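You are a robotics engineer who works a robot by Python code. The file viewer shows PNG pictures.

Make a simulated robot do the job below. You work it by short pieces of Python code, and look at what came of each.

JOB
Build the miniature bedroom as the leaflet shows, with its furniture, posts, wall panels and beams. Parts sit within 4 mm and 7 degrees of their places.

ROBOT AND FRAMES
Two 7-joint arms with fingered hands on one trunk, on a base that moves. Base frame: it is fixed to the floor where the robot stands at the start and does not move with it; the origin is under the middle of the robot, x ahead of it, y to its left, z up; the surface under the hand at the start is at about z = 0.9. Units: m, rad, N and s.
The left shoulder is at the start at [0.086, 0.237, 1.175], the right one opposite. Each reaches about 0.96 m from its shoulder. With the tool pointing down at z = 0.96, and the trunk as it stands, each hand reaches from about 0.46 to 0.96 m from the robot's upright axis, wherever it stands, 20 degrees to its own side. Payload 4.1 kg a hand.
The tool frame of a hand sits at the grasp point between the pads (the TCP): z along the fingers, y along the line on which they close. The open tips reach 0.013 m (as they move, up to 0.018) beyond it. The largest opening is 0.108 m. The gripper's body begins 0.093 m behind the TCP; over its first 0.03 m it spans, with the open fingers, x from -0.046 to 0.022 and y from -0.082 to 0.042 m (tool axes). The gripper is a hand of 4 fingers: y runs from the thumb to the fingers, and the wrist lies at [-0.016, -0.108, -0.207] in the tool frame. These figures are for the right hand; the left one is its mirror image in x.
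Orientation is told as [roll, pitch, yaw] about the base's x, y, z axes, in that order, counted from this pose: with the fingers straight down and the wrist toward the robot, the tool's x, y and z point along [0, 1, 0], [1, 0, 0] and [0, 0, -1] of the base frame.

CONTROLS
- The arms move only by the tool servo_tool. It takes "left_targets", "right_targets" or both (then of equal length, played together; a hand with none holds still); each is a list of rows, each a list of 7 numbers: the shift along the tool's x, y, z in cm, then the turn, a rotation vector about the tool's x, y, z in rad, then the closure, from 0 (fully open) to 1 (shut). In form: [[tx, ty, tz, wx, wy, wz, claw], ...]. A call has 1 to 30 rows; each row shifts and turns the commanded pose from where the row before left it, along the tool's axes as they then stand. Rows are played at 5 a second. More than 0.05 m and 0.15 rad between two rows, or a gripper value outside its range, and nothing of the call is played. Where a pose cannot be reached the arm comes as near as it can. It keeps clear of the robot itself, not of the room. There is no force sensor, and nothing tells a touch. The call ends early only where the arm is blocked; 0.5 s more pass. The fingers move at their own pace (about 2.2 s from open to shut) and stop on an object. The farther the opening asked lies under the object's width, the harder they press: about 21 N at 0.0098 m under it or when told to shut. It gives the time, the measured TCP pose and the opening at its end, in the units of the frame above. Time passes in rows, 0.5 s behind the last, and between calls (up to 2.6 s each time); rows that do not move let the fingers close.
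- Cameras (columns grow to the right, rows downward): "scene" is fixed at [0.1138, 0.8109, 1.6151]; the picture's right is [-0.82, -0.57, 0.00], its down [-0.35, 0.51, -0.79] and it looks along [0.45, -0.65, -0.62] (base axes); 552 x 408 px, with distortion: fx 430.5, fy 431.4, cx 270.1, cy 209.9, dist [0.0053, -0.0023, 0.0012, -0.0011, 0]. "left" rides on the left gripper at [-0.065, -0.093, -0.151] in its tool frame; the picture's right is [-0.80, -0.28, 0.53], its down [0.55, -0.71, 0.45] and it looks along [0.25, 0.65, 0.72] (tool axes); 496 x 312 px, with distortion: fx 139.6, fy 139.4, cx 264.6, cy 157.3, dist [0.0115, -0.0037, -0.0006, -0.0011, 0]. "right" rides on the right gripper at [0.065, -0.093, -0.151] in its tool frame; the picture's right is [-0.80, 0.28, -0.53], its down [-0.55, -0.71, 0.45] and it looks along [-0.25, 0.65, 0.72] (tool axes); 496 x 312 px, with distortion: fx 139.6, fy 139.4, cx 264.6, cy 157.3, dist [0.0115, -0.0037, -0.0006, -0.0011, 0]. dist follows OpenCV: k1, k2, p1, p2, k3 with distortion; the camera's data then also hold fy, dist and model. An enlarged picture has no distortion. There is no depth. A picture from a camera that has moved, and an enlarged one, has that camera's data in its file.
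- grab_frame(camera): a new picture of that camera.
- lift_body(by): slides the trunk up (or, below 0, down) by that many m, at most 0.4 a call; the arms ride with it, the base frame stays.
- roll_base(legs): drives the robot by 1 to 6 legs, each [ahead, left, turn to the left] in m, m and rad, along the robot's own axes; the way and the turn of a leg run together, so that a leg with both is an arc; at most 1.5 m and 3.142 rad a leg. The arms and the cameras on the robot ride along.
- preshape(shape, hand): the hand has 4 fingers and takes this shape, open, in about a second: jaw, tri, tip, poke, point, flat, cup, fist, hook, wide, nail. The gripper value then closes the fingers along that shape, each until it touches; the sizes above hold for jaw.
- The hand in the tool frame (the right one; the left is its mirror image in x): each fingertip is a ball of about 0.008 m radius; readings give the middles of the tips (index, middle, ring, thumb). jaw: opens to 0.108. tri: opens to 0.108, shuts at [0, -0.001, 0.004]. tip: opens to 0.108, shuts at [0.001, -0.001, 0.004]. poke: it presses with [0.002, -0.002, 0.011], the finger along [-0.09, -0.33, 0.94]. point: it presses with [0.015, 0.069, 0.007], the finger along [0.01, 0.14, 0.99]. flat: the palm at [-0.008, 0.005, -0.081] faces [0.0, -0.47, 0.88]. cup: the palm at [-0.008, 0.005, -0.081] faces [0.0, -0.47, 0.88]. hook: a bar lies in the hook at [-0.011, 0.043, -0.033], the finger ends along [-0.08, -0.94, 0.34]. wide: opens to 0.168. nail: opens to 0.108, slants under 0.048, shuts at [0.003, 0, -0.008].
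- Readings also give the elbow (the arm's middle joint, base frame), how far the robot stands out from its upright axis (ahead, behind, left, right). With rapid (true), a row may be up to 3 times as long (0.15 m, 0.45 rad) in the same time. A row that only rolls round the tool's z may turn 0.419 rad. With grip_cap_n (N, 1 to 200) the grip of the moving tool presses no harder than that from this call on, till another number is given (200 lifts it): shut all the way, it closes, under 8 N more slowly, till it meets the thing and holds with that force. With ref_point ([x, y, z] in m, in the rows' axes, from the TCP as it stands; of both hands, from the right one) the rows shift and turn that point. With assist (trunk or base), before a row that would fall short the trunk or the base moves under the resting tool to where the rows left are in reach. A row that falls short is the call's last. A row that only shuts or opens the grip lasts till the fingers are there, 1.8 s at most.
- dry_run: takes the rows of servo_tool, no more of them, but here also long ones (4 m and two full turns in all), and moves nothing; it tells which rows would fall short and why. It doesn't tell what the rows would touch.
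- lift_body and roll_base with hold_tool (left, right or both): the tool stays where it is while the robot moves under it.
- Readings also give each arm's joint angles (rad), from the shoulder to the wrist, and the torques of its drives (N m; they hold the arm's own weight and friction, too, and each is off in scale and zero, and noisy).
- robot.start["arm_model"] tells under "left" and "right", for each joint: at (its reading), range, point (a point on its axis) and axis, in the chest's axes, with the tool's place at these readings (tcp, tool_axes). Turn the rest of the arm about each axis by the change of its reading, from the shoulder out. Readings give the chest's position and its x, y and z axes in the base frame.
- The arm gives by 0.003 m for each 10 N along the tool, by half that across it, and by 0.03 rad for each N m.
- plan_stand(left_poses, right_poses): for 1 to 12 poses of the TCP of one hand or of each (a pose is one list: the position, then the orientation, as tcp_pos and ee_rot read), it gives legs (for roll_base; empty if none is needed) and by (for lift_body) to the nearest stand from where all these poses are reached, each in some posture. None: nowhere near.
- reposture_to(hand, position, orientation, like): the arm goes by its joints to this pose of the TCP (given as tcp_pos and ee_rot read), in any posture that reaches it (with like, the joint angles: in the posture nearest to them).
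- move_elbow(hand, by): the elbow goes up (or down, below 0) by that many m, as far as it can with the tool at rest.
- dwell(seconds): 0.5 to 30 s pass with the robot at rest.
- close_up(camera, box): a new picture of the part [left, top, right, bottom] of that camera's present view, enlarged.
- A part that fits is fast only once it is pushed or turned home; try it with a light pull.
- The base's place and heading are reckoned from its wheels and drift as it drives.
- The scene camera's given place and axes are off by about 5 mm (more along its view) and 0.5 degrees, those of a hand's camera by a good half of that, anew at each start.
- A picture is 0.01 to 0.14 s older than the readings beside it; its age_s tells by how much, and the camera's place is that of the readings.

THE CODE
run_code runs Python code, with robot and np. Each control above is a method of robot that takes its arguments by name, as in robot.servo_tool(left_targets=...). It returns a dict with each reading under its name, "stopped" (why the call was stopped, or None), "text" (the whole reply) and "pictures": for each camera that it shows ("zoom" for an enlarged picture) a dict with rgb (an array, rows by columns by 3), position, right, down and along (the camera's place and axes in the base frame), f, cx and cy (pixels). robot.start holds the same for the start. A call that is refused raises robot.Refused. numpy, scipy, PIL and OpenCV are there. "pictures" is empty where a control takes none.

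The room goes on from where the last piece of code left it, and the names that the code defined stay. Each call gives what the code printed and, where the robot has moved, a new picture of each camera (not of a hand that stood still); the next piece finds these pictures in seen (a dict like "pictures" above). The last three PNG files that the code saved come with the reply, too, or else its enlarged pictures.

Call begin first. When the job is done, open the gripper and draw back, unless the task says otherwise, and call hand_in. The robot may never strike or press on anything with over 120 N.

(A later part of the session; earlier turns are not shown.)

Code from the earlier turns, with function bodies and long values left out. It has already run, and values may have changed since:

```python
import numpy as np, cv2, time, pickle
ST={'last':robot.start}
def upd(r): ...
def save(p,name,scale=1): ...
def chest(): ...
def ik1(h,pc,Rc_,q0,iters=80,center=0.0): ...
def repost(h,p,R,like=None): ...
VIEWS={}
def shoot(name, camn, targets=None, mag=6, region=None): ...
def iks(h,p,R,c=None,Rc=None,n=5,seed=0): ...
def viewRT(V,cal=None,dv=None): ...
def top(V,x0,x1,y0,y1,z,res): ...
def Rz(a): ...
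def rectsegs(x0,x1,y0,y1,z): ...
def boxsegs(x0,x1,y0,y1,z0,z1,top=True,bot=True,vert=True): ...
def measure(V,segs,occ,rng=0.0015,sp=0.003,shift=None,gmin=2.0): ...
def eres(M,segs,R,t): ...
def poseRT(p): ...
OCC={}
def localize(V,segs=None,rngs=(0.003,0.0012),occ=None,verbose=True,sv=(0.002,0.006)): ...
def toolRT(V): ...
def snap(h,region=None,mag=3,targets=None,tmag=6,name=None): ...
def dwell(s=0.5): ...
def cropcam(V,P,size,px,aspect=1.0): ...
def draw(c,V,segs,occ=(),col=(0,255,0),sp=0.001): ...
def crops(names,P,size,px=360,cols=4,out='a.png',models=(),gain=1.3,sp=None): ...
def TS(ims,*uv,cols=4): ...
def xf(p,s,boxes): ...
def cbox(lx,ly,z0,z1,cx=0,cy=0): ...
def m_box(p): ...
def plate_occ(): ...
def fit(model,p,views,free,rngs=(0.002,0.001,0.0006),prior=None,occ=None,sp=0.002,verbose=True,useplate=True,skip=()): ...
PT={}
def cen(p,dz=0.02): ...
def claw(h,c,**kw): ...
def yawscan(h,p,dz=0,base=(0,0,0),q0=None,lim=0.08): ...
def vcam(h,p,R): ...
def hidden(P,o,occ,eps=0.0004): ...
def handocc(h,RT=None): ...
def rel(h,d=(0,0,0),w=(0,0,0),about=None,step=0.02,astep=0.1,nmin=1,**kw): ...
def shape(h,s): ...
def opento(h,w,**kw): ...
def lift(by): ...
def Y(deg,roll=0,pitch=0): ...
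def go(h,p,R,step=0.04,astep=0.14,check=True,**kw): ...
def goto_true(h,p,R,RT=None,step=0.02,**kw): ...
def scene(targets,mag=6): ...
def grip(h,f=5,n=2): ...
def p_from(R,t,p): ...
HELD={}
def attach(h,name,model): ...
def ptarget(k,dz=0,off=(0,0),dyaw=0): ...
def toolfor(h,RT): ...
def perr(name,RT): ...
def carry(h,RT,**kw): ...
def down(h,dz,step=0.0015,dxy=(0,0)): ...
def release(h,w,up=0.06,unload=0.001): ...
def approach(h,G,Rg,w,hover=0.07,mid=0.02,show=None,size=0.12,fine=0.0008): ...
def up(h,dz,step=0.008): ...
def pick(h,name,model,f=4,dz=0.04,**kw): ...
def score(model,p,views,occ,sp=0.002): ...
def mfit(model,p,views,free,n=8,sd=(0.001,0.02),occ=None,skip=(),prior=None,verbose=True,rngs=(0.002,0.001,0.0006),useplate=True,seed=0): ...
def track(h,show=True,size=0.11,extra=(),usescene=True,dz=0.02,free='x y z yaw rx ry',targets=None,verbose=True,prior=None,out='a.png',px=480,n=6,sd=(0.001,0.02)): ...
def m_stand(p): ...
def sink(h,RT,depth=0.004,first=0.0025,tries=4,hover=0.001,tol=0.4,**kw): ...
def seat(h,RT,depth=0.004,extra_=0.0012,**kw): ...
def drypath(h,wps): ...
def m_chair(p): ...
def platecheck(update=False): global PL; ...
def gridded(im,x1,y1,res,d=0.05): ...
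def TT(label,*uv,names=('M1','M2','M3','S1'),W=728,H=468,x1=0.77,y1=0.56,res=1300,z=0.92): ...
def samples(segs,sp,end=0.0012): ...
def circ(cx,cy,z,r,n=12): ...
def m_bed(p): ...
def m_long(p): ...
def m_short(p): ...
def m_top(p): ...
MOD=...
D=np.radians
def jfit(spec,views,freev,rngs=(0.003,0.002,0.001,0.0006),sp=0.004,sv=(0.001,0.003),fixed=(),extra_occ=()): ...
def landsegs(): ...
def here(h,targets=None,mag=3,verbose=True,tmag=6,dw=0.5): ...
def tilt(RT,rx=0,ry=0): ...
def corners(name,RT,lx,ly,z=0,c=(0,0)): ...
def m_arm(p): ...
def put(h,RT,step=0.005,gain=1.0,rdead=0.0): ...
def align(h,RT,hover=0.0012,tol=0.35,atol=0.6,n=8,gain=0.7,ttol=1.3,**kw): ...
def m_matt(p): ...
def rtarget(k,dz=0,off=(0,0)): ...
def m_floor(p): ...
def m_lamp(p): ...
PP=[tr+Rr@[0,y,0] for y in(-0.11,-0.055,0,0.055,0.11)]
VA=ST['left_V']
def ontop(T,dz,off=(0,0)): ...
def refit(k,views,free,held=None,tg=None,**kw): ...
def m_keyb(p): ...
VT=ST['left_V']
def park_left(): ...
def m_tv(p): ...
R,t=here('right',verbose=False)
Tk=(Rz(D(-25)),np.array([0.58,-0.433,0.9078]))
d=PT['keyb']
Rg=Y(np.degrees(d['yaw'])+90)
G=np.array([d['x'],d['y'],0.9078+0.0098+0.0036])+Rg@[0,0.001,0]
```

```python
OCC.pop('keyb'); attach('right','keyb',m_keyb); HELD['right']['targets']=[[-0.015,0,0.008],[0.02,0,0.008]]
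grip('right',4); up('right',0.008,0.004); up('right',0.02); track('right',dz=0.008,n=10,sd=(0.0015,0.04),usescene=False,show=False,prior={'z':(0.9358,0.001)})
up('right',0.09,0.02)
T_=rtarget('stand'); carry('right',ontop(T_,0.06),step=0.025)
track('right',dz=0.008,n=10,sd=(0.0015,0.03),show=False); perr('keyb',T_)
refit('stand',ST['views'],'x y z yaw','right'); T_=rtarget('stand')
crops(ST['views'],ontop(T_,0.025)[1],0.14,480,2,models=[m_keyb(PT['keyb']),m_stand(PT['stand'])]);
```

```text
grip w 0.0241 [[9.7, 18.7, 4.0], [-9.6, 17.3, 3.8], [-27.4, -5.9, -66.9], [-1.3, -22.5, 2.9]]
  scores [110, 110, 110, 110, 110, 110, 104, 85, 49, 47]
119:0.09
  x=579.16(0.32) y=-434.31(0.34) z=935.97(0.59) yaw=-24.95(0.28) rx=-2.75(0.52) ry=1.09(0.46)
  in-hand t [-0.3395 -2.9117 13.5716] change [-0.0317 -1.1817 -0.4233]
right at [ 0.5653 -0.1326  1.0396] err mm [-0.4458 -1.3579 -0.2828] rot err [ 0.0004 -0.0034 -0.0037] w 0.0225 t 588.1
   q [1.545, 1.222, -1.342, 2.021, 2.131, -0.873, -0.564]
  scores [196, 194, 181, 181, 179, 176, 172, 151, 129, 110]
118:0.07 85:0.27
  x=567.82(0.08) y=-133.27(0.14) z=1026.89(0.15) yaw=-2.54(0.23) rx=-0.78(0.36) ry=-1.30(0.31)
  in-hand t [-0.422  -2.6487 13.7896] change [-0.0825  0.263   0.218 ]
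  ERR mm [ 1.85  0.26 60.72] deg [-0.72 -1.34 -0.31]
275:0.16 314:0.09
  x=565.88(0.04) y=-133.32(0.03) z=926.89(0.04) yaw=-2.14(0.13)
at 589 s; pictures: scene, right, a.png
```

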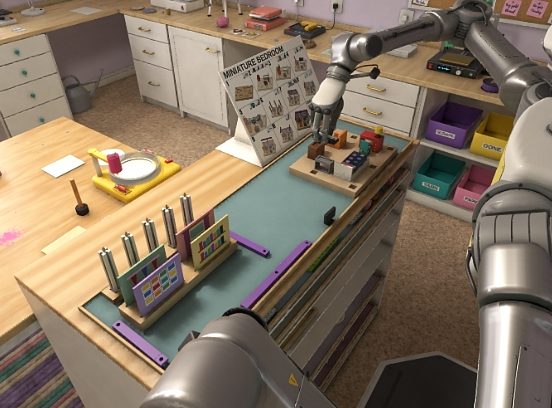

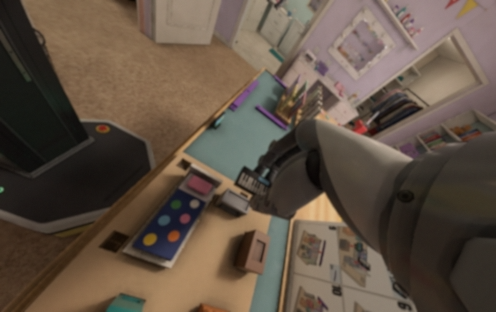

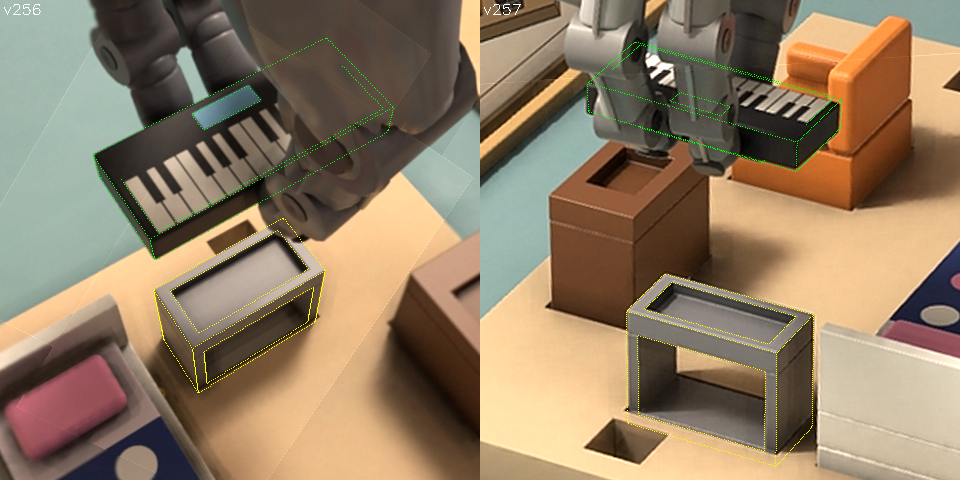

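```python
put('right',ontop(T_,0.018,(0.001,0)),step=0.01); track('right',show=False,verbose=False,dz=0.008); perr('keyb',T_)
put('right',ontop(T_,0.003),step=0.005); track('right',show=False,verbose=False,dz=0.008); perr('keyb',T_)
ok=sink('right',T_,tol=0.4,tries=2,ttol=1.0); track('right',dz=0.008); perr('keyb',T_); corners('keyb',T_,.04,.016);
```

```text
ERR mm [ 0.79  0.6  15.97] deg [3.28 0.43 0.82]
  ERR mm [0.24 0.73 3.71] deg [0.21 0.21 0.07]
  ERR mm [-0.11 -0.29  1.54] deg [0.22 0.21 0.07]
aligned 1
  ERR mm [-0.11 -0.29  1.54] deg [0.22 0.21 0.07]
  ERR mm [-0.2   0.28 -2.48] deg [0.34 0.05 0.03]
entered
  scores [172, 172, 171, 155, 154, 124]
130:0.14 104:0.32
  x=565.68(0.09) y=-132.99(0.11) z=963.90(0.14) yaw=-2.04(0.23) rx=0.42(0.34) ry=0.21(0.33)
  in-hand t [-0.5591 -1.467  14.3687] change [0.029  0.0401 0.0923]
  ERR mm [-0.21  0.32 -2.51] deg [0.41 0.23 0.1 ]
  corners(++,-+,+-,--) [[-0.2, 0.4, -2.5], [-0.2, 0.3, -2.4], [-0.2, 0.4, -2.6], [-0.2, 0.3, -2.5]]
at 595 s; pictures: scene, right, a.png
```

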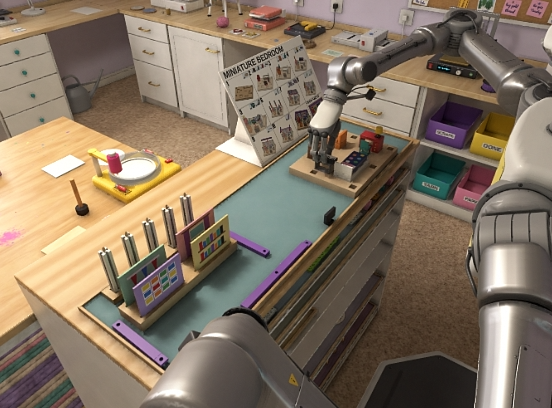

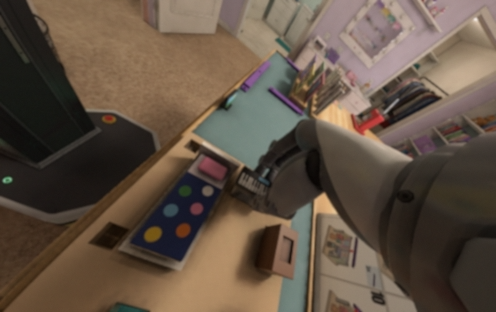

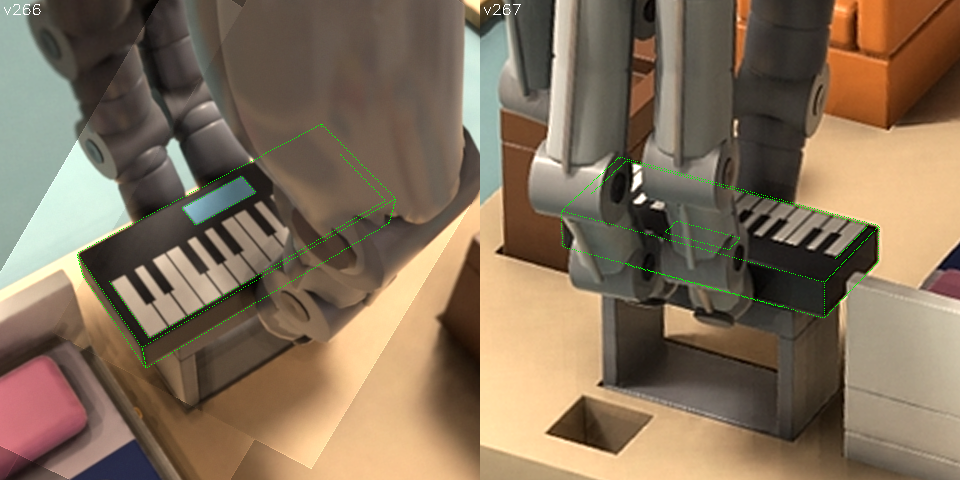

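```python
down('right',0.0018); opento('right',0.042); track('right',dz=0.008,show=False,verbose=False); perr('keyb',T_)
up('right',0.02); up('right',0.08,0.02); HELD.pop('right'); OCC['keyb']=m_keyb(PT['keyb'])[1][0]
d=PT['tv']; Rg=Y(np.degrees(d['yaw'])+180); G=np.array([d['x'],d['y'],d['z']+d['h']-0.009+0.0036])+Rg@[0,0.001,0]
Tp=rtarget('dresser')[1]
print(drypath('right',[([0.52,-0.03,1.08],Y(130)),(G+[0,0,0.1],Rg),(G,Rg),(G+[0,0,0.12],Rg),(Tp+[0,0,0.1],Y(178)),(Tp+[0,0,0.025],Y(178))]))
c,Rc=chest()
for dz in(0,0.1):
    print(dz,[[(o[0],o[1].round(2)) for o in iks('right',p_,R_,c+[0,0,dz],Rc,n=2) if o[1][4]>0][:1] for p_,R_ in((G,Rg),(Tp+[0,0,0.03],Y(178)))])
```

```text
ERR mm [-0.65  0.47 -3.87] deg [-0.26  0.09  0.11]
every row is in reach
0 [[(0.48, array([ 1.49,  0.48, -1.28,  1.74,  2.2 , -1.53, -1.54]))], [(0.16, array([ 1.67,  0.75, -1.57,  1.27,  2.34, -1.85, -2.26]))]]
0.1 [[(0.55, array([ 1.37,  0.42, -1.38,  1.68,  2.05, -1.46, -1.62]))], [(0.25, array([ 1.51,  0.69, -1.54,  1.25,  2.2 , -1.76, -2.28]))]]
at 600 s; pictures: scene, right, 2988_zoom.png, 2991_zoom.png, 2992_zoom.png
```

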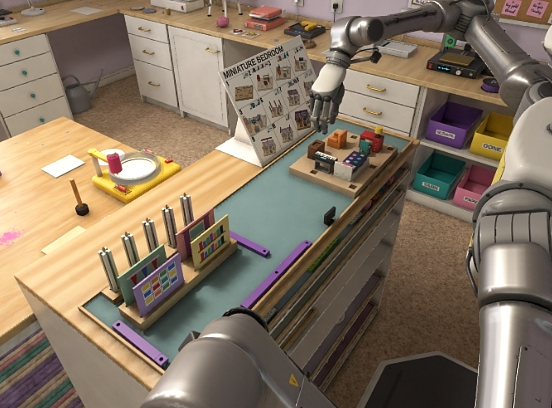

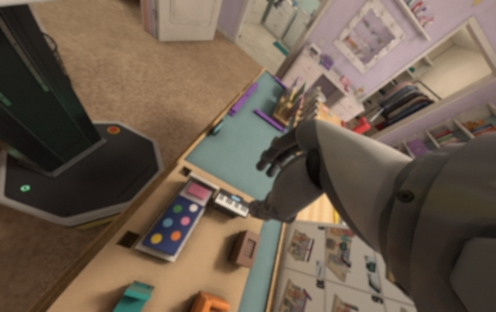

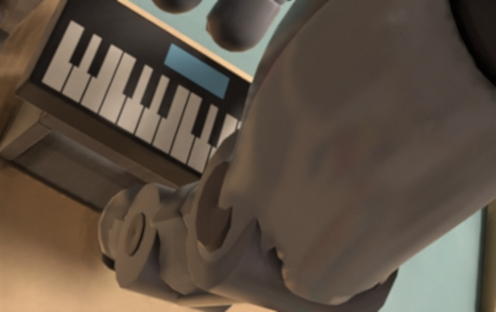

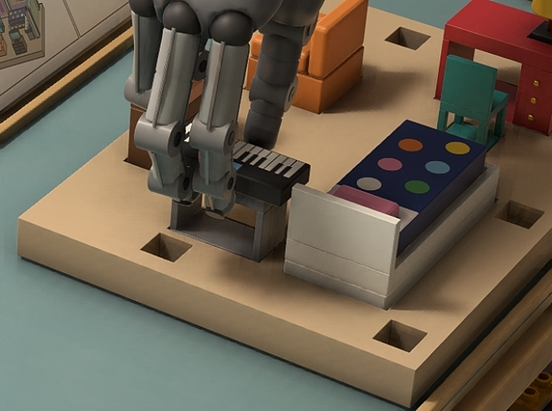

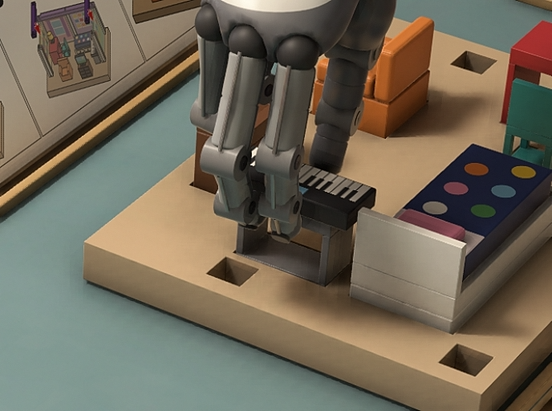

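```python
r=upd(robot.lift_body(by=0.06,hold_tool='both')); print(r['stopped'],r['chest position'])
opento('right',0.024)
go('right',[0.52,-0.03,1.08],Y(130))
approach('right',G,Rg,0.024,hover=0.08,mid=0.025,fine=0.001,show=[m_tv(d)],size=0.10); print(ST['last']['right_fingertips'])
```

```text
None [0.0028, 0.0008, 1.238]
right at [ 0.5212 -0.032   1.0812] err mm [ 1.2 -2.   1.2] rot err [ 0.0027  0.0062 -0.0029] w 0.023 t 604.9
   q [1.548, 0.862, -1.25, 1.85, 2.274, -1.225, -1.052]
right at [0.4538 0.0472 1.0195] err mm [ 0.4498  4.4602 -0.7751] rot err [ 0.0005 -0.0071  0.002 ] w 0.023 t 606.6
   q [1.522, 0.496, -1.271, 1.77, 2.217, -1.524, -1.522]
mid err [-0.4182 -1.6255 25.2506]
err [0.7151 0.123  0.648 ] [-0.2697 -0.2695  0.0444]
[[0.0094, 0.0185, 0.0036], [-0.0094, 0.0196, 0.004], [-0.0273, -0.0061, -0.0602], [-0.001, -0.0192, 0.0028]]
at 611 s; pictures: scene, right, a.png
```

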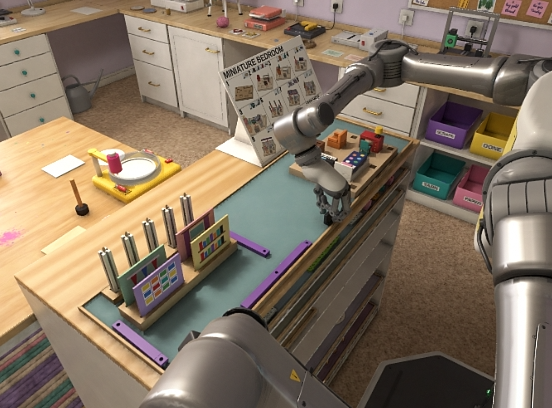

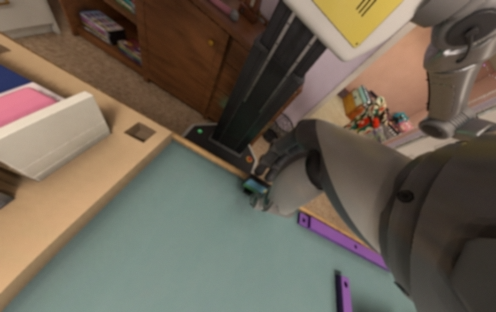

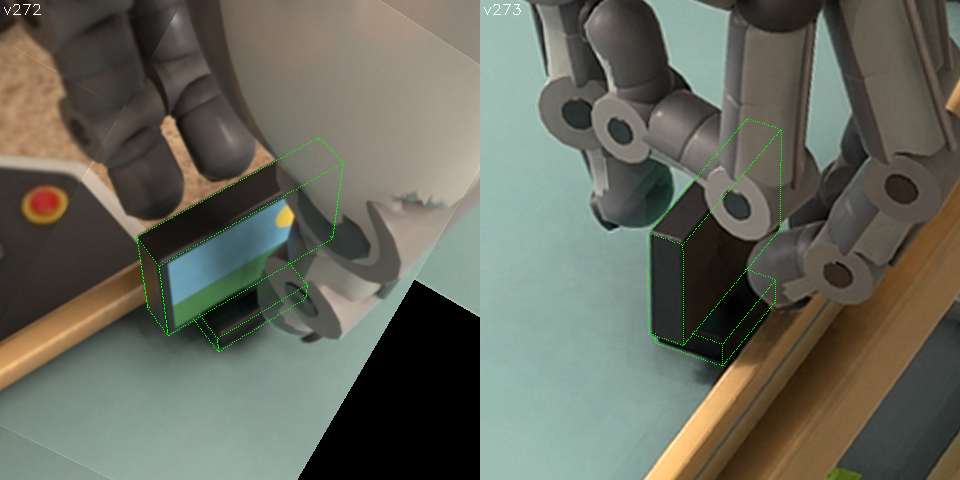

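```python
def m_tv(p):
    b=cbox(p['lx'],p['ly'],p['z0'],p['h']); f=cbox(p['fx'],p['fy'],0,p['hf']); s=boxsegs(*b)+boxsegs(*f)
    if 'm' in p:
        x=p['lx']/2; a=p['ly']/2-p['m']; z0=p['z0']+p['mz']; z1=p['h']-p['mz']; s+=[[[x,-a,z0],[x,a,z0]],[[x,-a,z0],[x,-a,z1]],[[x,a,z0],[x,a,z1]],[[x,-a,z1],[x,a,z1]]]
    return xf(p,s,[b,f,cbox(0.004,0.006,0,p['z0'])])
MOD['tv']=m_tv
PT['tv']=fit(m_tv,dict(PT['tv'],m=0.0013,mz=0.001),['M1','S1',VT,ST['right_V'],ST['scene_V']],'m mz'.split(),(0.0008,0.0005),skip=('tv',),occ=ST['right_V']['occ'])
OCC.pop('tv'); attach('right','tv',m_tv); grip('right',3); up('right',0.008,0.004); up('right',0.03)
track('right',size=0.09,n=12,sd=(0.0012,0.04),out='a.png')
```

```text
121:0.09 119:0.20 127:0.20 96:0.19 95:0.31
  m=1.80(0.11) mz=0.36(0.13)
grip w 0.0022 [[8.9, 10.6, 5.1], [-10.1, 11.5, 4.5], [-26.8, -5.9, -65.8], [1.2, -9.9, 3.9]]
  scores [169, 160, 160, 160, 157, 155, 126, 121, 116, 107, 71, 57]
107:0.11 130:0.22
  x=453.75(0.08) y=43.59(0.13) z=944.95(0.09) yaw=-1.98(0.20) rx=0.18(0.27) ry=-2.40(0.19)
  in-hand t [-0.4504 -0.0873 32.6235] change [-0.4801  0.0406 -0.701 ]
at 617 s; pictures: scene, right, a.png
```

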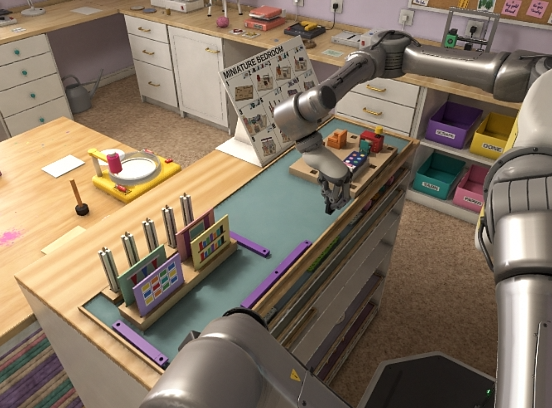

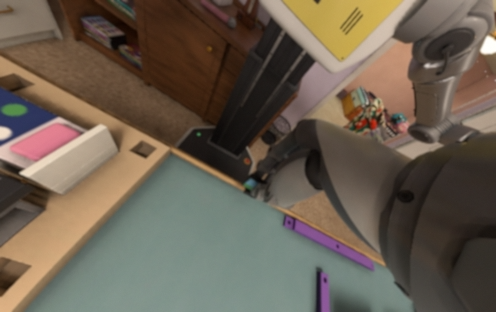

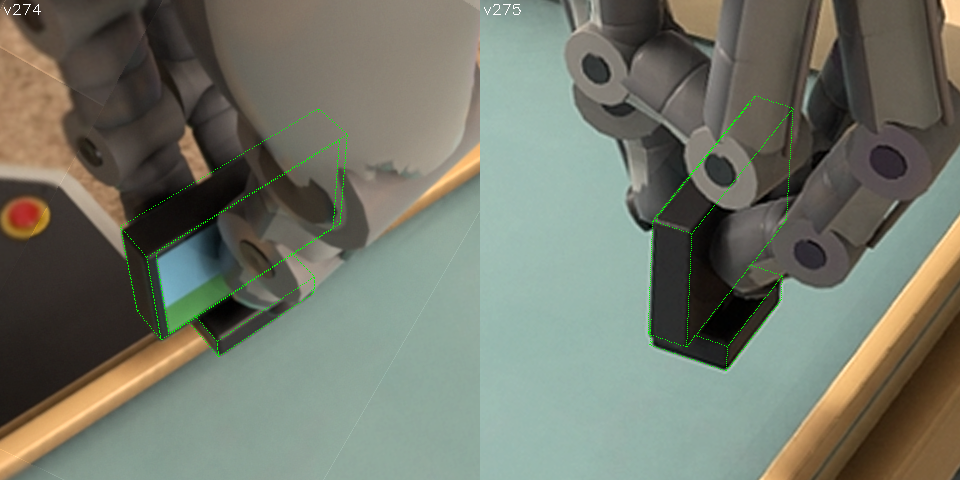

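```python
up('right',0.085,0.02); T_=rtarget('dresser'); carry('right',ontop(T_,0.045),step=0.025)
track('right',size=0.09,n=12,sd=(0.001,0.03),show=False); 
PT['tv']=fit(m_tv,PT['tv'],ST['views'],'x y z yaw rx ry lx ly z0 h hf m mz'.split(),(0.0008,0.0005,0.0005),occ=ST['right_V']['occ'],sp=0.001,prior={k:(PT['tv'][k],0.0004) for k in 'lx ly z0 h hf m mz'.split()})
tg=HELD['right'].get('targets'); attach('right','tv',m_tv); perr('tv',T_)
refit('dresser',ST['views'],'x y z yaw','right'); T_=rtarget('dresser')
crops(ST['views'],ontop(T_,0.035)[1],0.12,480,2,models=[m_tv(PT['tv']),m_box(PT['dresser'])]);
```

```text
right at [ 0.6246 -0.1907  1.0469] err mm [-0.2959 -1.2678 -1.9149] rot err [ 0.0076  0.0039 -0.0037] w 0.0028 t 621.6
   q [1.573, 0.745, -1.431, 1.255, 2.279, -1.911, -2.18]
  scores [196, 195, 195, 194, 192, 192, 192, 192, 192, 190, 183, 130]
130:0.09 155:0.23
  x=624.90(0.10) y=-188.27(0.11) z=1015.10(0.08) yaw=-2.16(0.22) rx=1.18(0.23) ry=0.15(0.21)
  in-hand t [-0.7688 -0.499  32.6749] change [-0.3184 -0.4117  0.0513]
191:0.09 235:0.16
  x=624.95(0.08) y=-188.26(0.10) z=1015.25(0.10) yaw=-2.20(0.26) rx=1.09(0.20) ry=0.02(0.18) lx=7.63(0.11) ly=43.64(0.20) z0=10.82(0.19) h=37.89(0.14) hf=5.83(0.16) m=1.93(0.11) mz=0.58(0.15)
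  ERR mm [ 1.08  1.02 44.05] deg [ 1.09  0.06 -0.23]
189:0.20 206:0.16
  x=623.51(0.04) y=-189.34(0.06) z=926.92(0.06) yaw=-1.49(0.16)
at 622 s; pictures: scene, right, a.png
```

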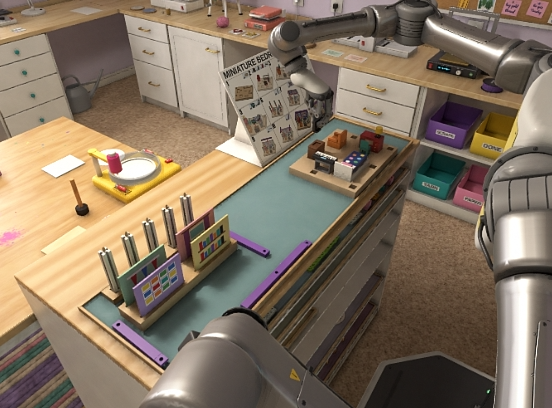

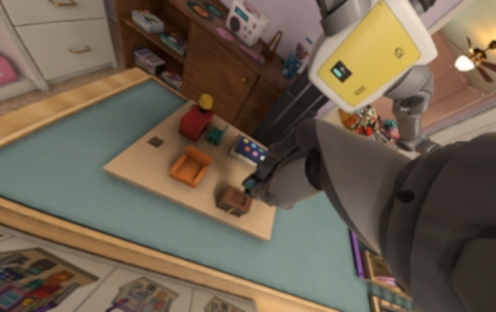

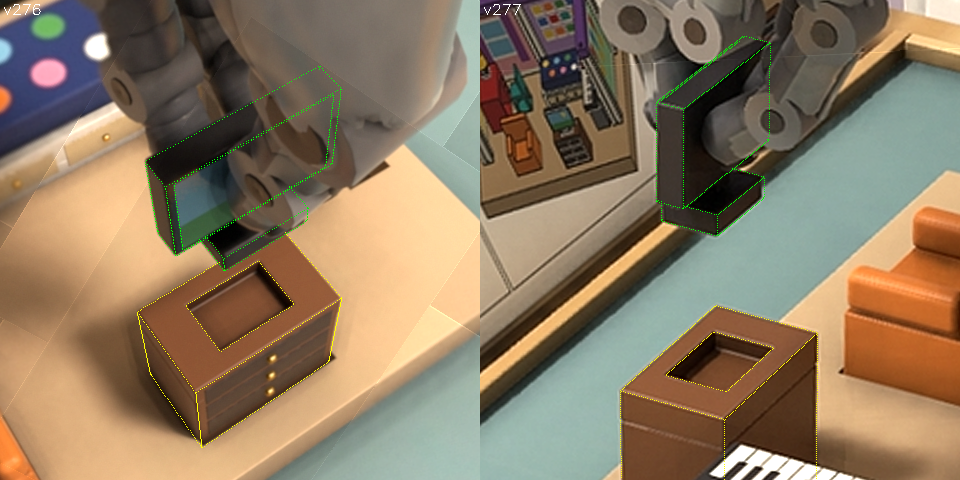

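```python
put('right',ontop(T_,0.015),step=0.01); track('right',show=False,verbose=False); perr('tv',T_)
put('right',ontop(T_,0.003),step=0.005); track('right',show=False,verbose=False); perr('tv',T_)
ok=sink('right',T_,tol=0.4,tries=2,atol=1.0,ttol=1.5); track('right',size=0.09); perr('tv',T_)
```

```text
ERR mm [ 0.59 -0.37 15.34] deg [-0.3  -0.58 -0.28]
  ERR mm [-0.87  0.23  3.37] deg [0.08 1.35 0.28]
  ERR mm [-0.64 -0.18  1.63] deg [-0.13  0.74  0.04]
  ERR mm [-0.34  0.47  1.02] deg [-0.05  0.29  0.01]
  ERR mm [-0.13 -0.54  1.27] deg [-0.19  0.34  0.09]
  ERR mm [0.32 0.03 1.52] deg [-0.12  0.25  0.08]
aligned 4
  ERR mm [0.32 0.03 1.52] deg [-0.12  0.25  0.08]
  ERR mm [-0.31  0.55 -2.68] deg [ 0.08  0.65 -0.19]
entered
  scores [143, 143, 143, 143, 143, 106]
101:0.16 99:0.16
  x=623.16(0.16) y=-188.85(0.22) z=968.55(0.12) yaw=-1.65(0.24) rx=0.14(0.37) ry=0.87(0.29)
  in-hand t [-0.8148  0.2645 33.0661] change [-0.0237  0.0486  0.1652]
  ERR mm [-0.36  0.48 -2.85] deg [ 0.12  0.87 -0.16]
at 632 s; pictures: scene, right, a.png
```

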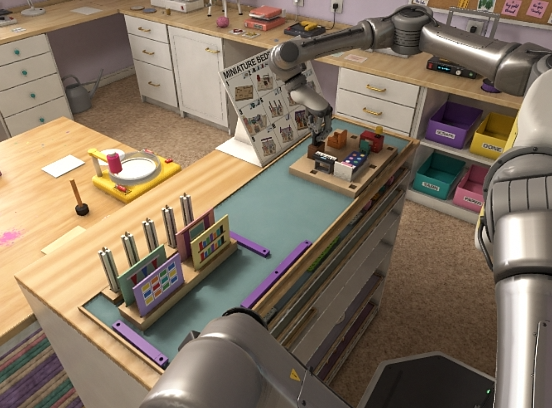

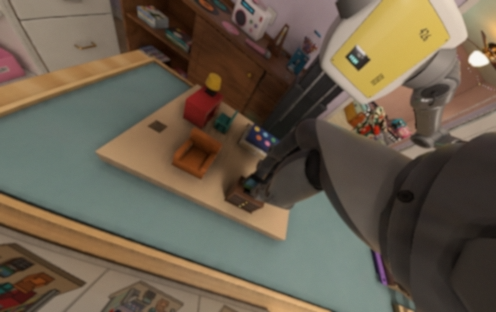

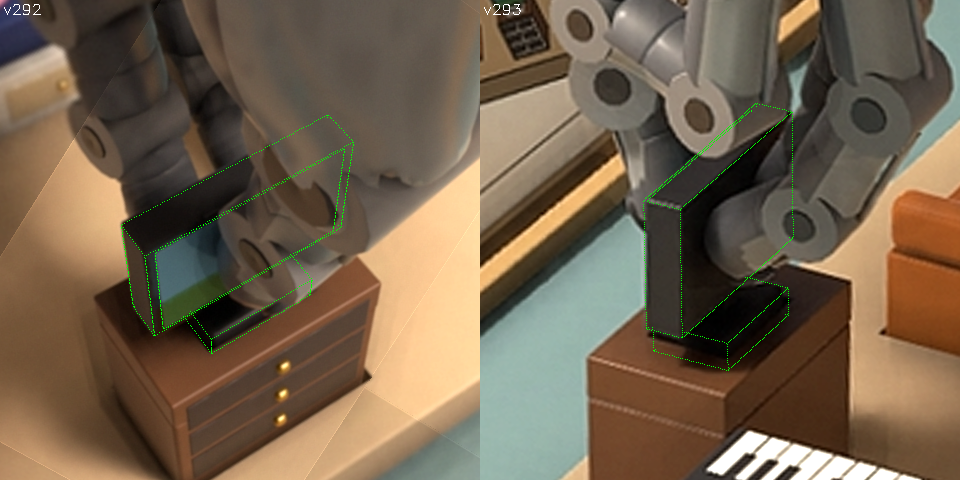

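```python
down('right',0.0018); opento('right',0.026); track('right',show=False,verbose=False); perr('tv',T_)
up('right',0.02); up('right',0.07,0.02); HELD.pop('right'); OCC['tv']=m_tv(PT['tv'])[1][0]
go('right',[0.60,-0.30,1.11],Y(120)); go('right',[0.56,-0.50,1.09],Y(45))
S=platecheck(); shoot(S['name'],'scene',targets=[cen(PT['tv']),cen(PT['keyb'])]); here('right',[cen(PT['tv']),cen(PT['keyb'])],mag=4)
for k,b in(('tv','dresser'),('keyb','stand')):
    PT[k]=mfit(MOD[k],PT[k],[S,ST['right_V']],'x y z yaw rx ry'.split(),n=4,skip=(k,),occ=ST['right_V']['occ'],verbose=False); perr(k,rtarget(b)); OCC[k]=MOD[k](PT[k])[1][0]
crops([S],[0.55,-0.22,0.96],0.24,800,1,gain=1.15);
```

```text
ERR mm [-0.75  0.65 -4.3 ] deg [0.65 1.8  1.  ]
right at [ 0.5983 -0.2966  1.1084] err mm [-1.7  3.4 -1.6] rot err [-0.0017 -0.0091  0.0006] w 0.0255 t 639.5
   q [1.609, 1.23, -1.466, 1.524, 2.475, -1.485, -1.529]
right at [ 0.5618 -0.5003  1.0914] err mm [ 1.8 -0.3  1.4] rot err [ 0.0042  0.0085 -0.0004] w 0.0255 t 642.1
   q [1.545, 1.772, -1.625, 1.794, 2.236, -0.862, -0.672]
plate shift mm 0.02 0.04 deg 0.02
loc n 435 med 0.059 inl 0.73 dv [-0.7298 -0.8123 -0.8346  1.8607 -1.3861 -1.3706]
true [ 0.5622 -0.5009  1.0921] rpy deg [ 0.4408  0.1035 45.0597] read-true [-0.8565  0.4654 -0.4003]
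  ERR mm [-0.18  0.05 -4.11] deg [-0.47  1.12  1.23]
  ERR mm [-0.48  0.48 -3.75] deg [-0.54  0.05  0.01]
at 643 s; pictures: scene, right, a.png
```

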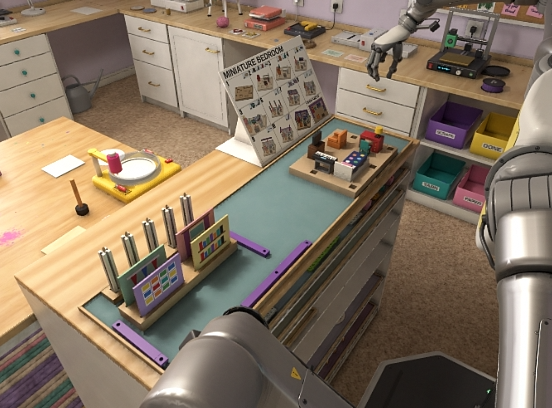

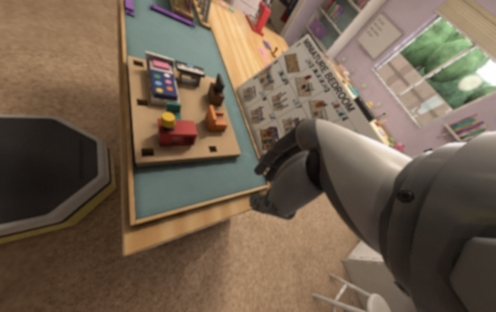

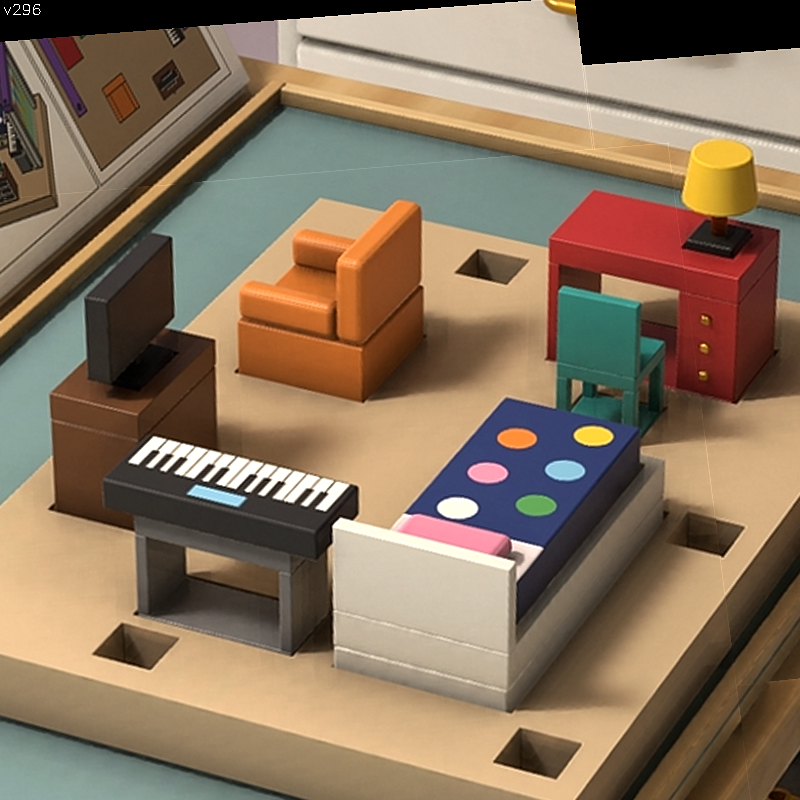

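```python
def m_post(p):
    a,g,H,hf,af=p['w']/2,p['g']/2,p['H'],p['hf'],p['wf']/2; s=[]; oc=[]
    for sx in(-1,1):
        for sy in(-1,1):
            x0,x1=sorted((sx*g,sx*a)); y0,y1=sorted((sy*g,sy*a)); oc.append((x0,x1,y0,y1,hf,hf+H))
            s+=rectsegs(x0,x1,y0,y1,hf+H)+[[[x,y,hf],[x,y,hf+H]] for x,y in((sx*a,sy*a),(sx*g,sy*a),(sx*a,sy*g))]
    f=cbox(p['wf'],p['wf'],0,hf); s+=boxsegs(*f,top=False)+(rectsegs(-a,a,-a,a,hf) if p.get('seam',1) else [])
    oc+=[f,cbox(0.0088,0.0088,0,hf+H),cbox(0.005,0.005,0,hf+H+0.009)]
    return xf(p,s,oc)
Rr,tr=poseRT(PT['prack'])
for i,y in enumerate((0.11,0.055,0,-0.055,-0.11)):
    t=tr+Rr@[0,y,0]; k='post%d'%i; MOD[k]=m_post
    PT[k]=dict(x=t[0],y=t[1],z=0.9085,yaw=D(-2.4),rx=0,ry=0,w=.0178,wf=.0178,g=.0056,H=.0925,hf=.018)
A=crops([VA,'M3','S1'],PP[3]+[0,0,0.105],0.05,360,3,out=None); 
A4=crops([VA,'M2','M3','S1'],PP[3]+[0,0,0.105],0.05,360,4,out=None)+crops([VA,'M2','M3','S1'],PP[4]+[0,0,0.02],0.05,360,4,out=None)
TS(A4,(150,205),(870,135),(1233,126)); TS(A4,(543,620),(1228,600)); TS(A4,(177,80),(903,7),(1257,3));
```

```text
[0.7097 0.4519 1.0323] [0.25, 0.13, 0.34]
[0.7232 0.4983 0.9093] [3.86, 3.86]
[0.7179 0.443  1.0442] [0.24, 0.53, 0.29]
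at 643 s; pictures: none, as the robot has not moved
```

```python
POSTS=['post%d'%i for i in range(5)]
for k in POSTS: PT[k].update(z=0.9085,hf=0.019,H=0.1048); OCC[k]=m_post(PT[k])[1][0]
PV=[VA,VIEWS['v216'],VIEWS['M2'],VIEWS['M3'],VIEWS['S1'],VIEWS['v212']]
for k in POSTS:
    PT[k]=mfit(m_post,PT[k],PV,'x y yaw H hf w g'.split(),n=3,sd=(0.0005,0.01),skip=(k,'lamp','matt','bed'),verbose=True,rngs=(0.0015,0.001,0.0006))
crops([VA,'S1'],cen(PT['post0'],0.07),0.15,600,2,models=[m_post(PT[k]) for k in POSTS[:2]],gain=1.0);
c,Rc=chest(); print(c)
for k in('NR','FR','NM','NL','FL'):
    t=ptarget(k,0.095)[1]
    print(k,[(yw,[o[0] for o in iks('left',t,Y(yw),c,Rc,n=1) if o[1][4]>0][:1]) for yw in(-2,-92,-182)])
```

```text
scores [3168, 3167, 3152]
557:0.10 537:0.13 167:0.08 502:0.07 511:0.05 538:0.07
  x=720.53(0.02) y=497.64(0.01) yaw=-2.66(0.07) H=106.44(0.18) hf=17.34(0.18) w=17.78(0.02) g=5.27(0.03)
  scores [2849, 2793, 2791]
553:0.08 538:0.11 371:0.06 501:0.11 392:0.05 550:0.16
  x=718.43(0.02) y=442.63(0.01) yaw=-2.59(0.08) H=108.34(0.28) hf=15.20(0.27) w=17.75(0.02) g=5.22(0.03)
  scores [2535, 2528, 2526]
532:0.10 455:0.05 543:0.10 503:0.08 392:0.05 538:0.17
  x=716.02(0.02) y=387.66(0.02) yaw=-2.47(0.09) H=106.69(0.23) hf=16.89(0.22) w=17.63(0.01) g=5.22(0.03)
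  scores [2574, 2572, 2571]
520:0.14 272:0.08 545:0.12 523:0.07 508:0.06 530:0.08
  x=713.56(0.02) y=332.79(0.02) yaw=-2.61(0.09) H=105.14(0.14) hf=18.58(0.13) w=17.64(0.02) g=5.15(0.03)
  scores [2072, 2072, 2072]
337:0.15 20:0.24 538:0.08 501:0.09 393:0.06 509:0.08
  x=711.22(0.02) y=277.84(0.02) yaw=-2.65(0.11) H=105.33(0.14) hf=18.56(0.12) w=17.63(0.02) g=5.21(0.03)
[0.0024 0.0001 1.2425]
NR [(-2, [0.21]), (-92, [0.39]), (-182, [])]
FR [(-2, [0.17]), (-92, [0.28]), (-182, [])]
NM [(-2, [0.52]), (-92, [0.62]), (-182, [0.33])]
NL [(-2, [0.23]), (-92, [0.36]), (-182, [0.4])]
FL [(-2, [0.54]), (-92, [0.79]), (-182, [0.16])]
at 643 s; pictures: a.png
```

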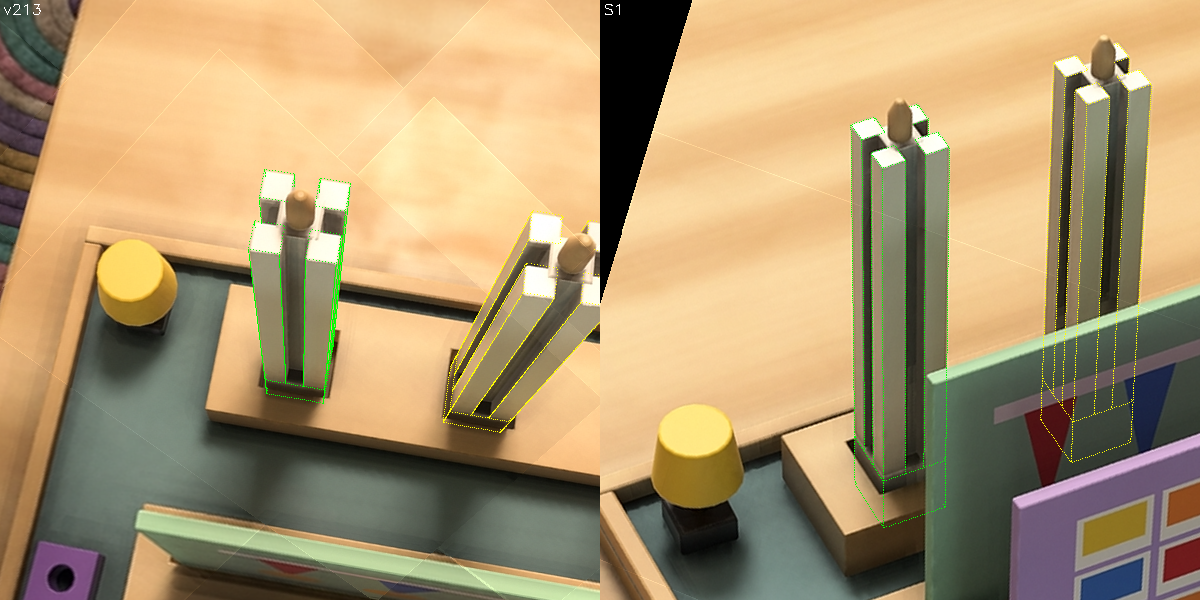

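```python
for k in POSTS:
    top_=PT[k]['z']+PT[k]['hf']+PT[k]['H']; PT[k].update(w=.01775,wf=.01775,g=.00525,H=.105,hf=.0187,z=1.0322-0.1237); OCC[k]=m_post(PT[k])[1][0]
go('left',[0.48,0.66,1.16],Y(20))
def goodposture(h,p,R,like,elbow=None):
    q,e,_=ik1(h,chest()[1].T@(np.array(p)-chest()[0]),chest()[1].T@R,like,60,0.3); return q
repost('left',[0.62,0.52,1.16],Y(0),goodposture('left',[0.62,0.52,1.16],Y(0),[1.2,1.6,-1.0,1.9,1.4,-1.0,0.6]))
shape('left','tip'); opento('left',0.03)
def post_approach(k):
    d=PT[k]; Rg=Y(np.degrees(d['yaw'])); G=np.array([d['x'],d['y'],d['z']+d['hf']+d['H']-0.015+0.0036])+Rg@[-0.0003,0.0003,0]
    approach('left',G,Rg,0.03,hover=0.08,mid=0.038,fine=0.0008); return G,Rg
G,Rg=post_approach('post0'); S=scene([G]); print(ST['last']['left_fingertips'])
crops([ST['left_V'],S],G+[0,0,0.005],0.10,480,2,models=[m_post(PT['post0'])],gain=1.0);
```

```text
left at [0.4817 0.6619 1.1618] err mm [1.7 1.9 1.8] rot err [ 0.002  -0.0025  0.0079] w 0.0361 t 644.4
   q [-0.185, 1.447, 0.592, 1.923, 1.243, -1.452, 0.557]
repost None [0.6192 0.5199 1.1601] [1.094, 1.721, -0.983, 1.887, 1.489, -0.998, 0.56] [0.1739, 0.5988, 1.3412] 647.1
left at [0.7226 0.4992 1.1013] err mm [1.7875 1.8736 0.5   ] rot err [ 0.004  -0.0002 -0.0005] w 0.0307 t 652.0
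   q [1.115, 1.41, -1.012, 1.588, 1.372, -0.998, 0.461]
mid err [-0.3542  0.1506 37.3924]
true [0.7173 0.4941 1.027 ] rpy deg [-0.0711 -0.7712 -2.4721] read-true [ 3.0083  2.6842 -4.7418]
err [-3.5207 -3.2106  6.2418] [-0.1056 -0.7672  0.1923]
err [ 1.3969  0.597  -3.9165] [0.1435 0.8799 0.1794]
err [ 0.6824  0.3013 -0.0507] [0.0225 0.2247 0.1807]
[[0.0001, 0.0221, 0.0041], [0.0089, -0.0041, -0.0515], [0.0266, -0.0086, -0.0601], [0.0014, -0.0241, 0.0037]]
at 660 s; pictures: scene, left, a.png
```

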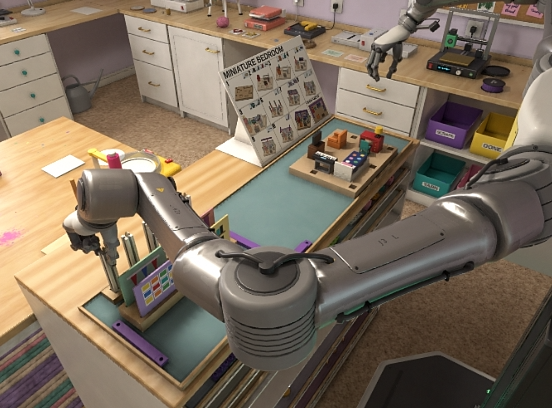

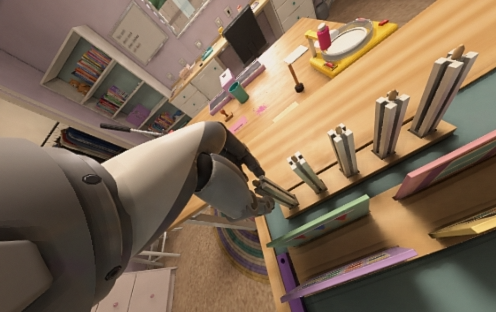

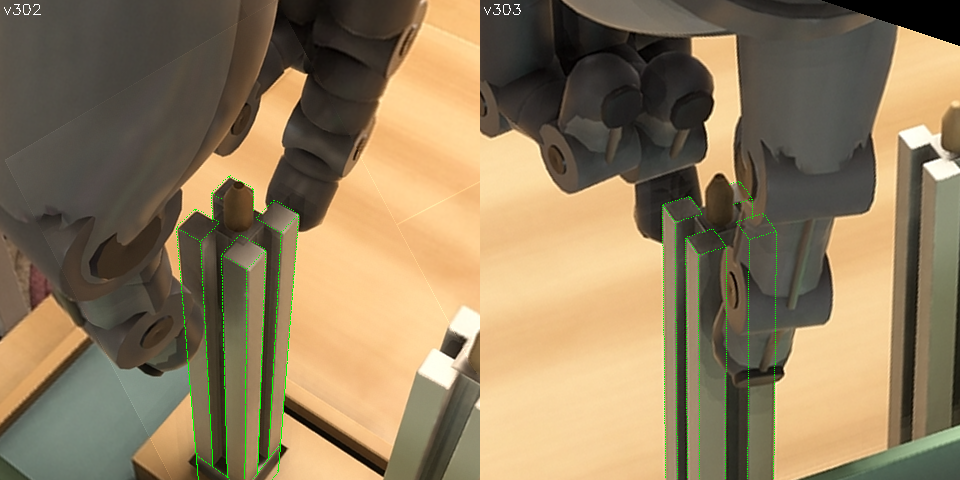

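```python
_loc0=localize
def localize(V,segs=None,rngs=None,occ=None,verbose=True,sv=(0.0012,0.003)):
    if segs is None: segs=landsegs()
    oc=list(OCC.values())+(occ or []); best=None; rng=np.random.default_rng(1)
    for i,(rr,d0) in enumerate([((0.003,0.0015,0.0007),0),((0.0015,0.001,0.0007),0),((0.002,0.001,0.0007),1),((0.002,0.001,0.0007),1),((0.002,0.001,0.0007),1)]):
        V['dv']=np.r_[rng.normal(0,0.001,3),np.zeros(3)]*d0; _loc0(V,segs,rr,occ,False,sv)
        M=measure(V,segs,oc,0.0007,0.003); e=np.abs(eres(M,segs,*viewRT(V))*M[:,5])*1000; sc=(e<0.2).sum()
        if best is None or sc>best[0]: best=(sc,V['dv'].copy(),len(M),np.median(e))
        if i>=1 and best[0]>0.68*best[2] and np.abs(best[1][:3]).max()<0.0028: break
    V['dv']=best[1]; V['q']=best
    if verbose or best[0]<0.5*best[2]: print('loc',V.get('name'),'inl',best[0],'/',best[2],'med %.3f'%best[3],'dv',V['dv']*1000)
    return viewRT(V)
LAND=['rack','prack','long','shortB','purple','yellow','pink','green','matt','desk']+POSTS
def post_pick(k,f=5):
    OCC.pop(k); attach('left',k,m_post); HELD['left']['targets']=[[0,0,0.012],[0,0,0.10]]
    opento('left',0.024); grip('left',f); up('left',0.035,0.004)
post_pick('post0')
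track('left',n=8,sd=(0.001,0.015),show=False)
p=PT['post0']; crops(ST['views'],cen(p,0.012),0.05,400,2,out='a.png',gain=1.5); crops(ST['views'],cen(p,0.065),0.16,480,2,out='b.png',models=[m_post(p)],gain=1.1);
```

```text
grip w 0.0126 [[-1.7, 11.9, 4.2], [8.5, -4.2, -58.4], [26.6, -5.7, -65.8], [0.6, -13.6, 3.1]]
  scores [1144, 1144, 1144, 816, 588, 563, 563, 558]
478:0.11 454:0.05
  x=719.25(0.05) y=497.77(0.03) z=943.94(0.10) yaw=0.68(0.14) rx=0.13(0.02) ry=0.67(0.04)
  in-hand t [ -0.3705  -2.7274 112.3945] change [-0.3166 -2.2014  0.1422]
at 666 s; pictures: scene, left, a.png, b.png
```

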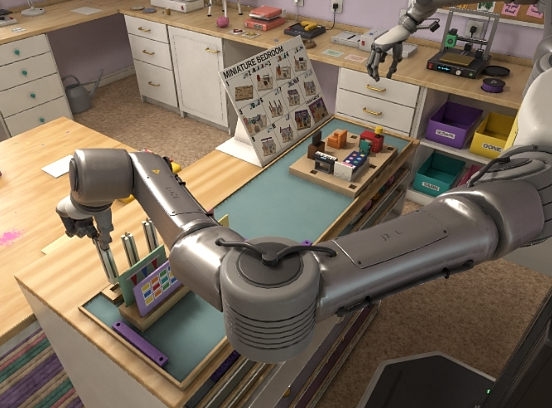

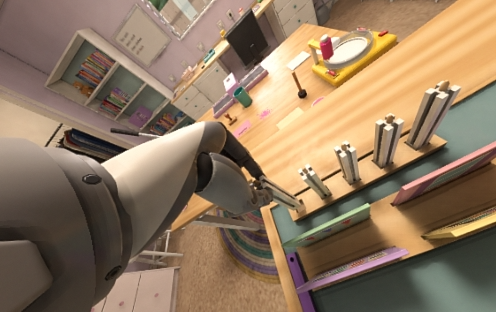

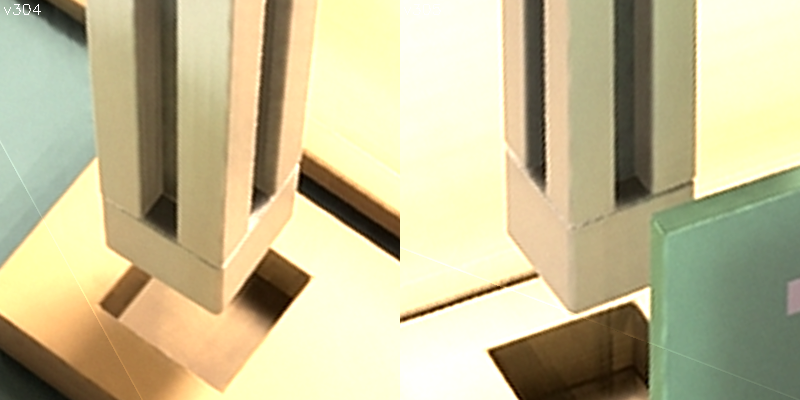

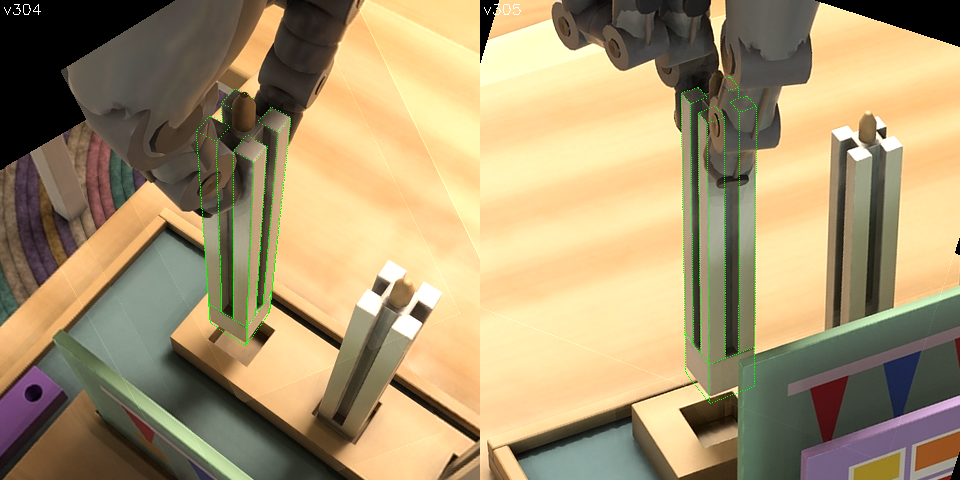

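```python
p=dict(PT['post0']); p['z']+=0.0025; p['hf']-=0.0025
q=fit(m_post,p,ST['views'],'x y z yaw rx ry hf H w wf g'.split(),(0.001,0.0006,0.0005),occ=ST['left_V']['occ'],sp=0.001)
crops(ST['views'],cen(q,0.012),0.045,480,2,out='a.png',gain=1.2,models=[m_post(q)],sp=0.0007);
```

```text
717:0.11 693:0.04
  x=719.24(0.04) y=497.74(0.02) z=947.01(0.14) yaw=0.64(0.11) rx=0.11(0.02) ry=0.72(0.04) hf=15.80(0.21) H=104.71(0.20) w=17.70(0.02) wf=17.52(0.07) g=5.33(0.04)
at 666 s; pictures: a.png
```

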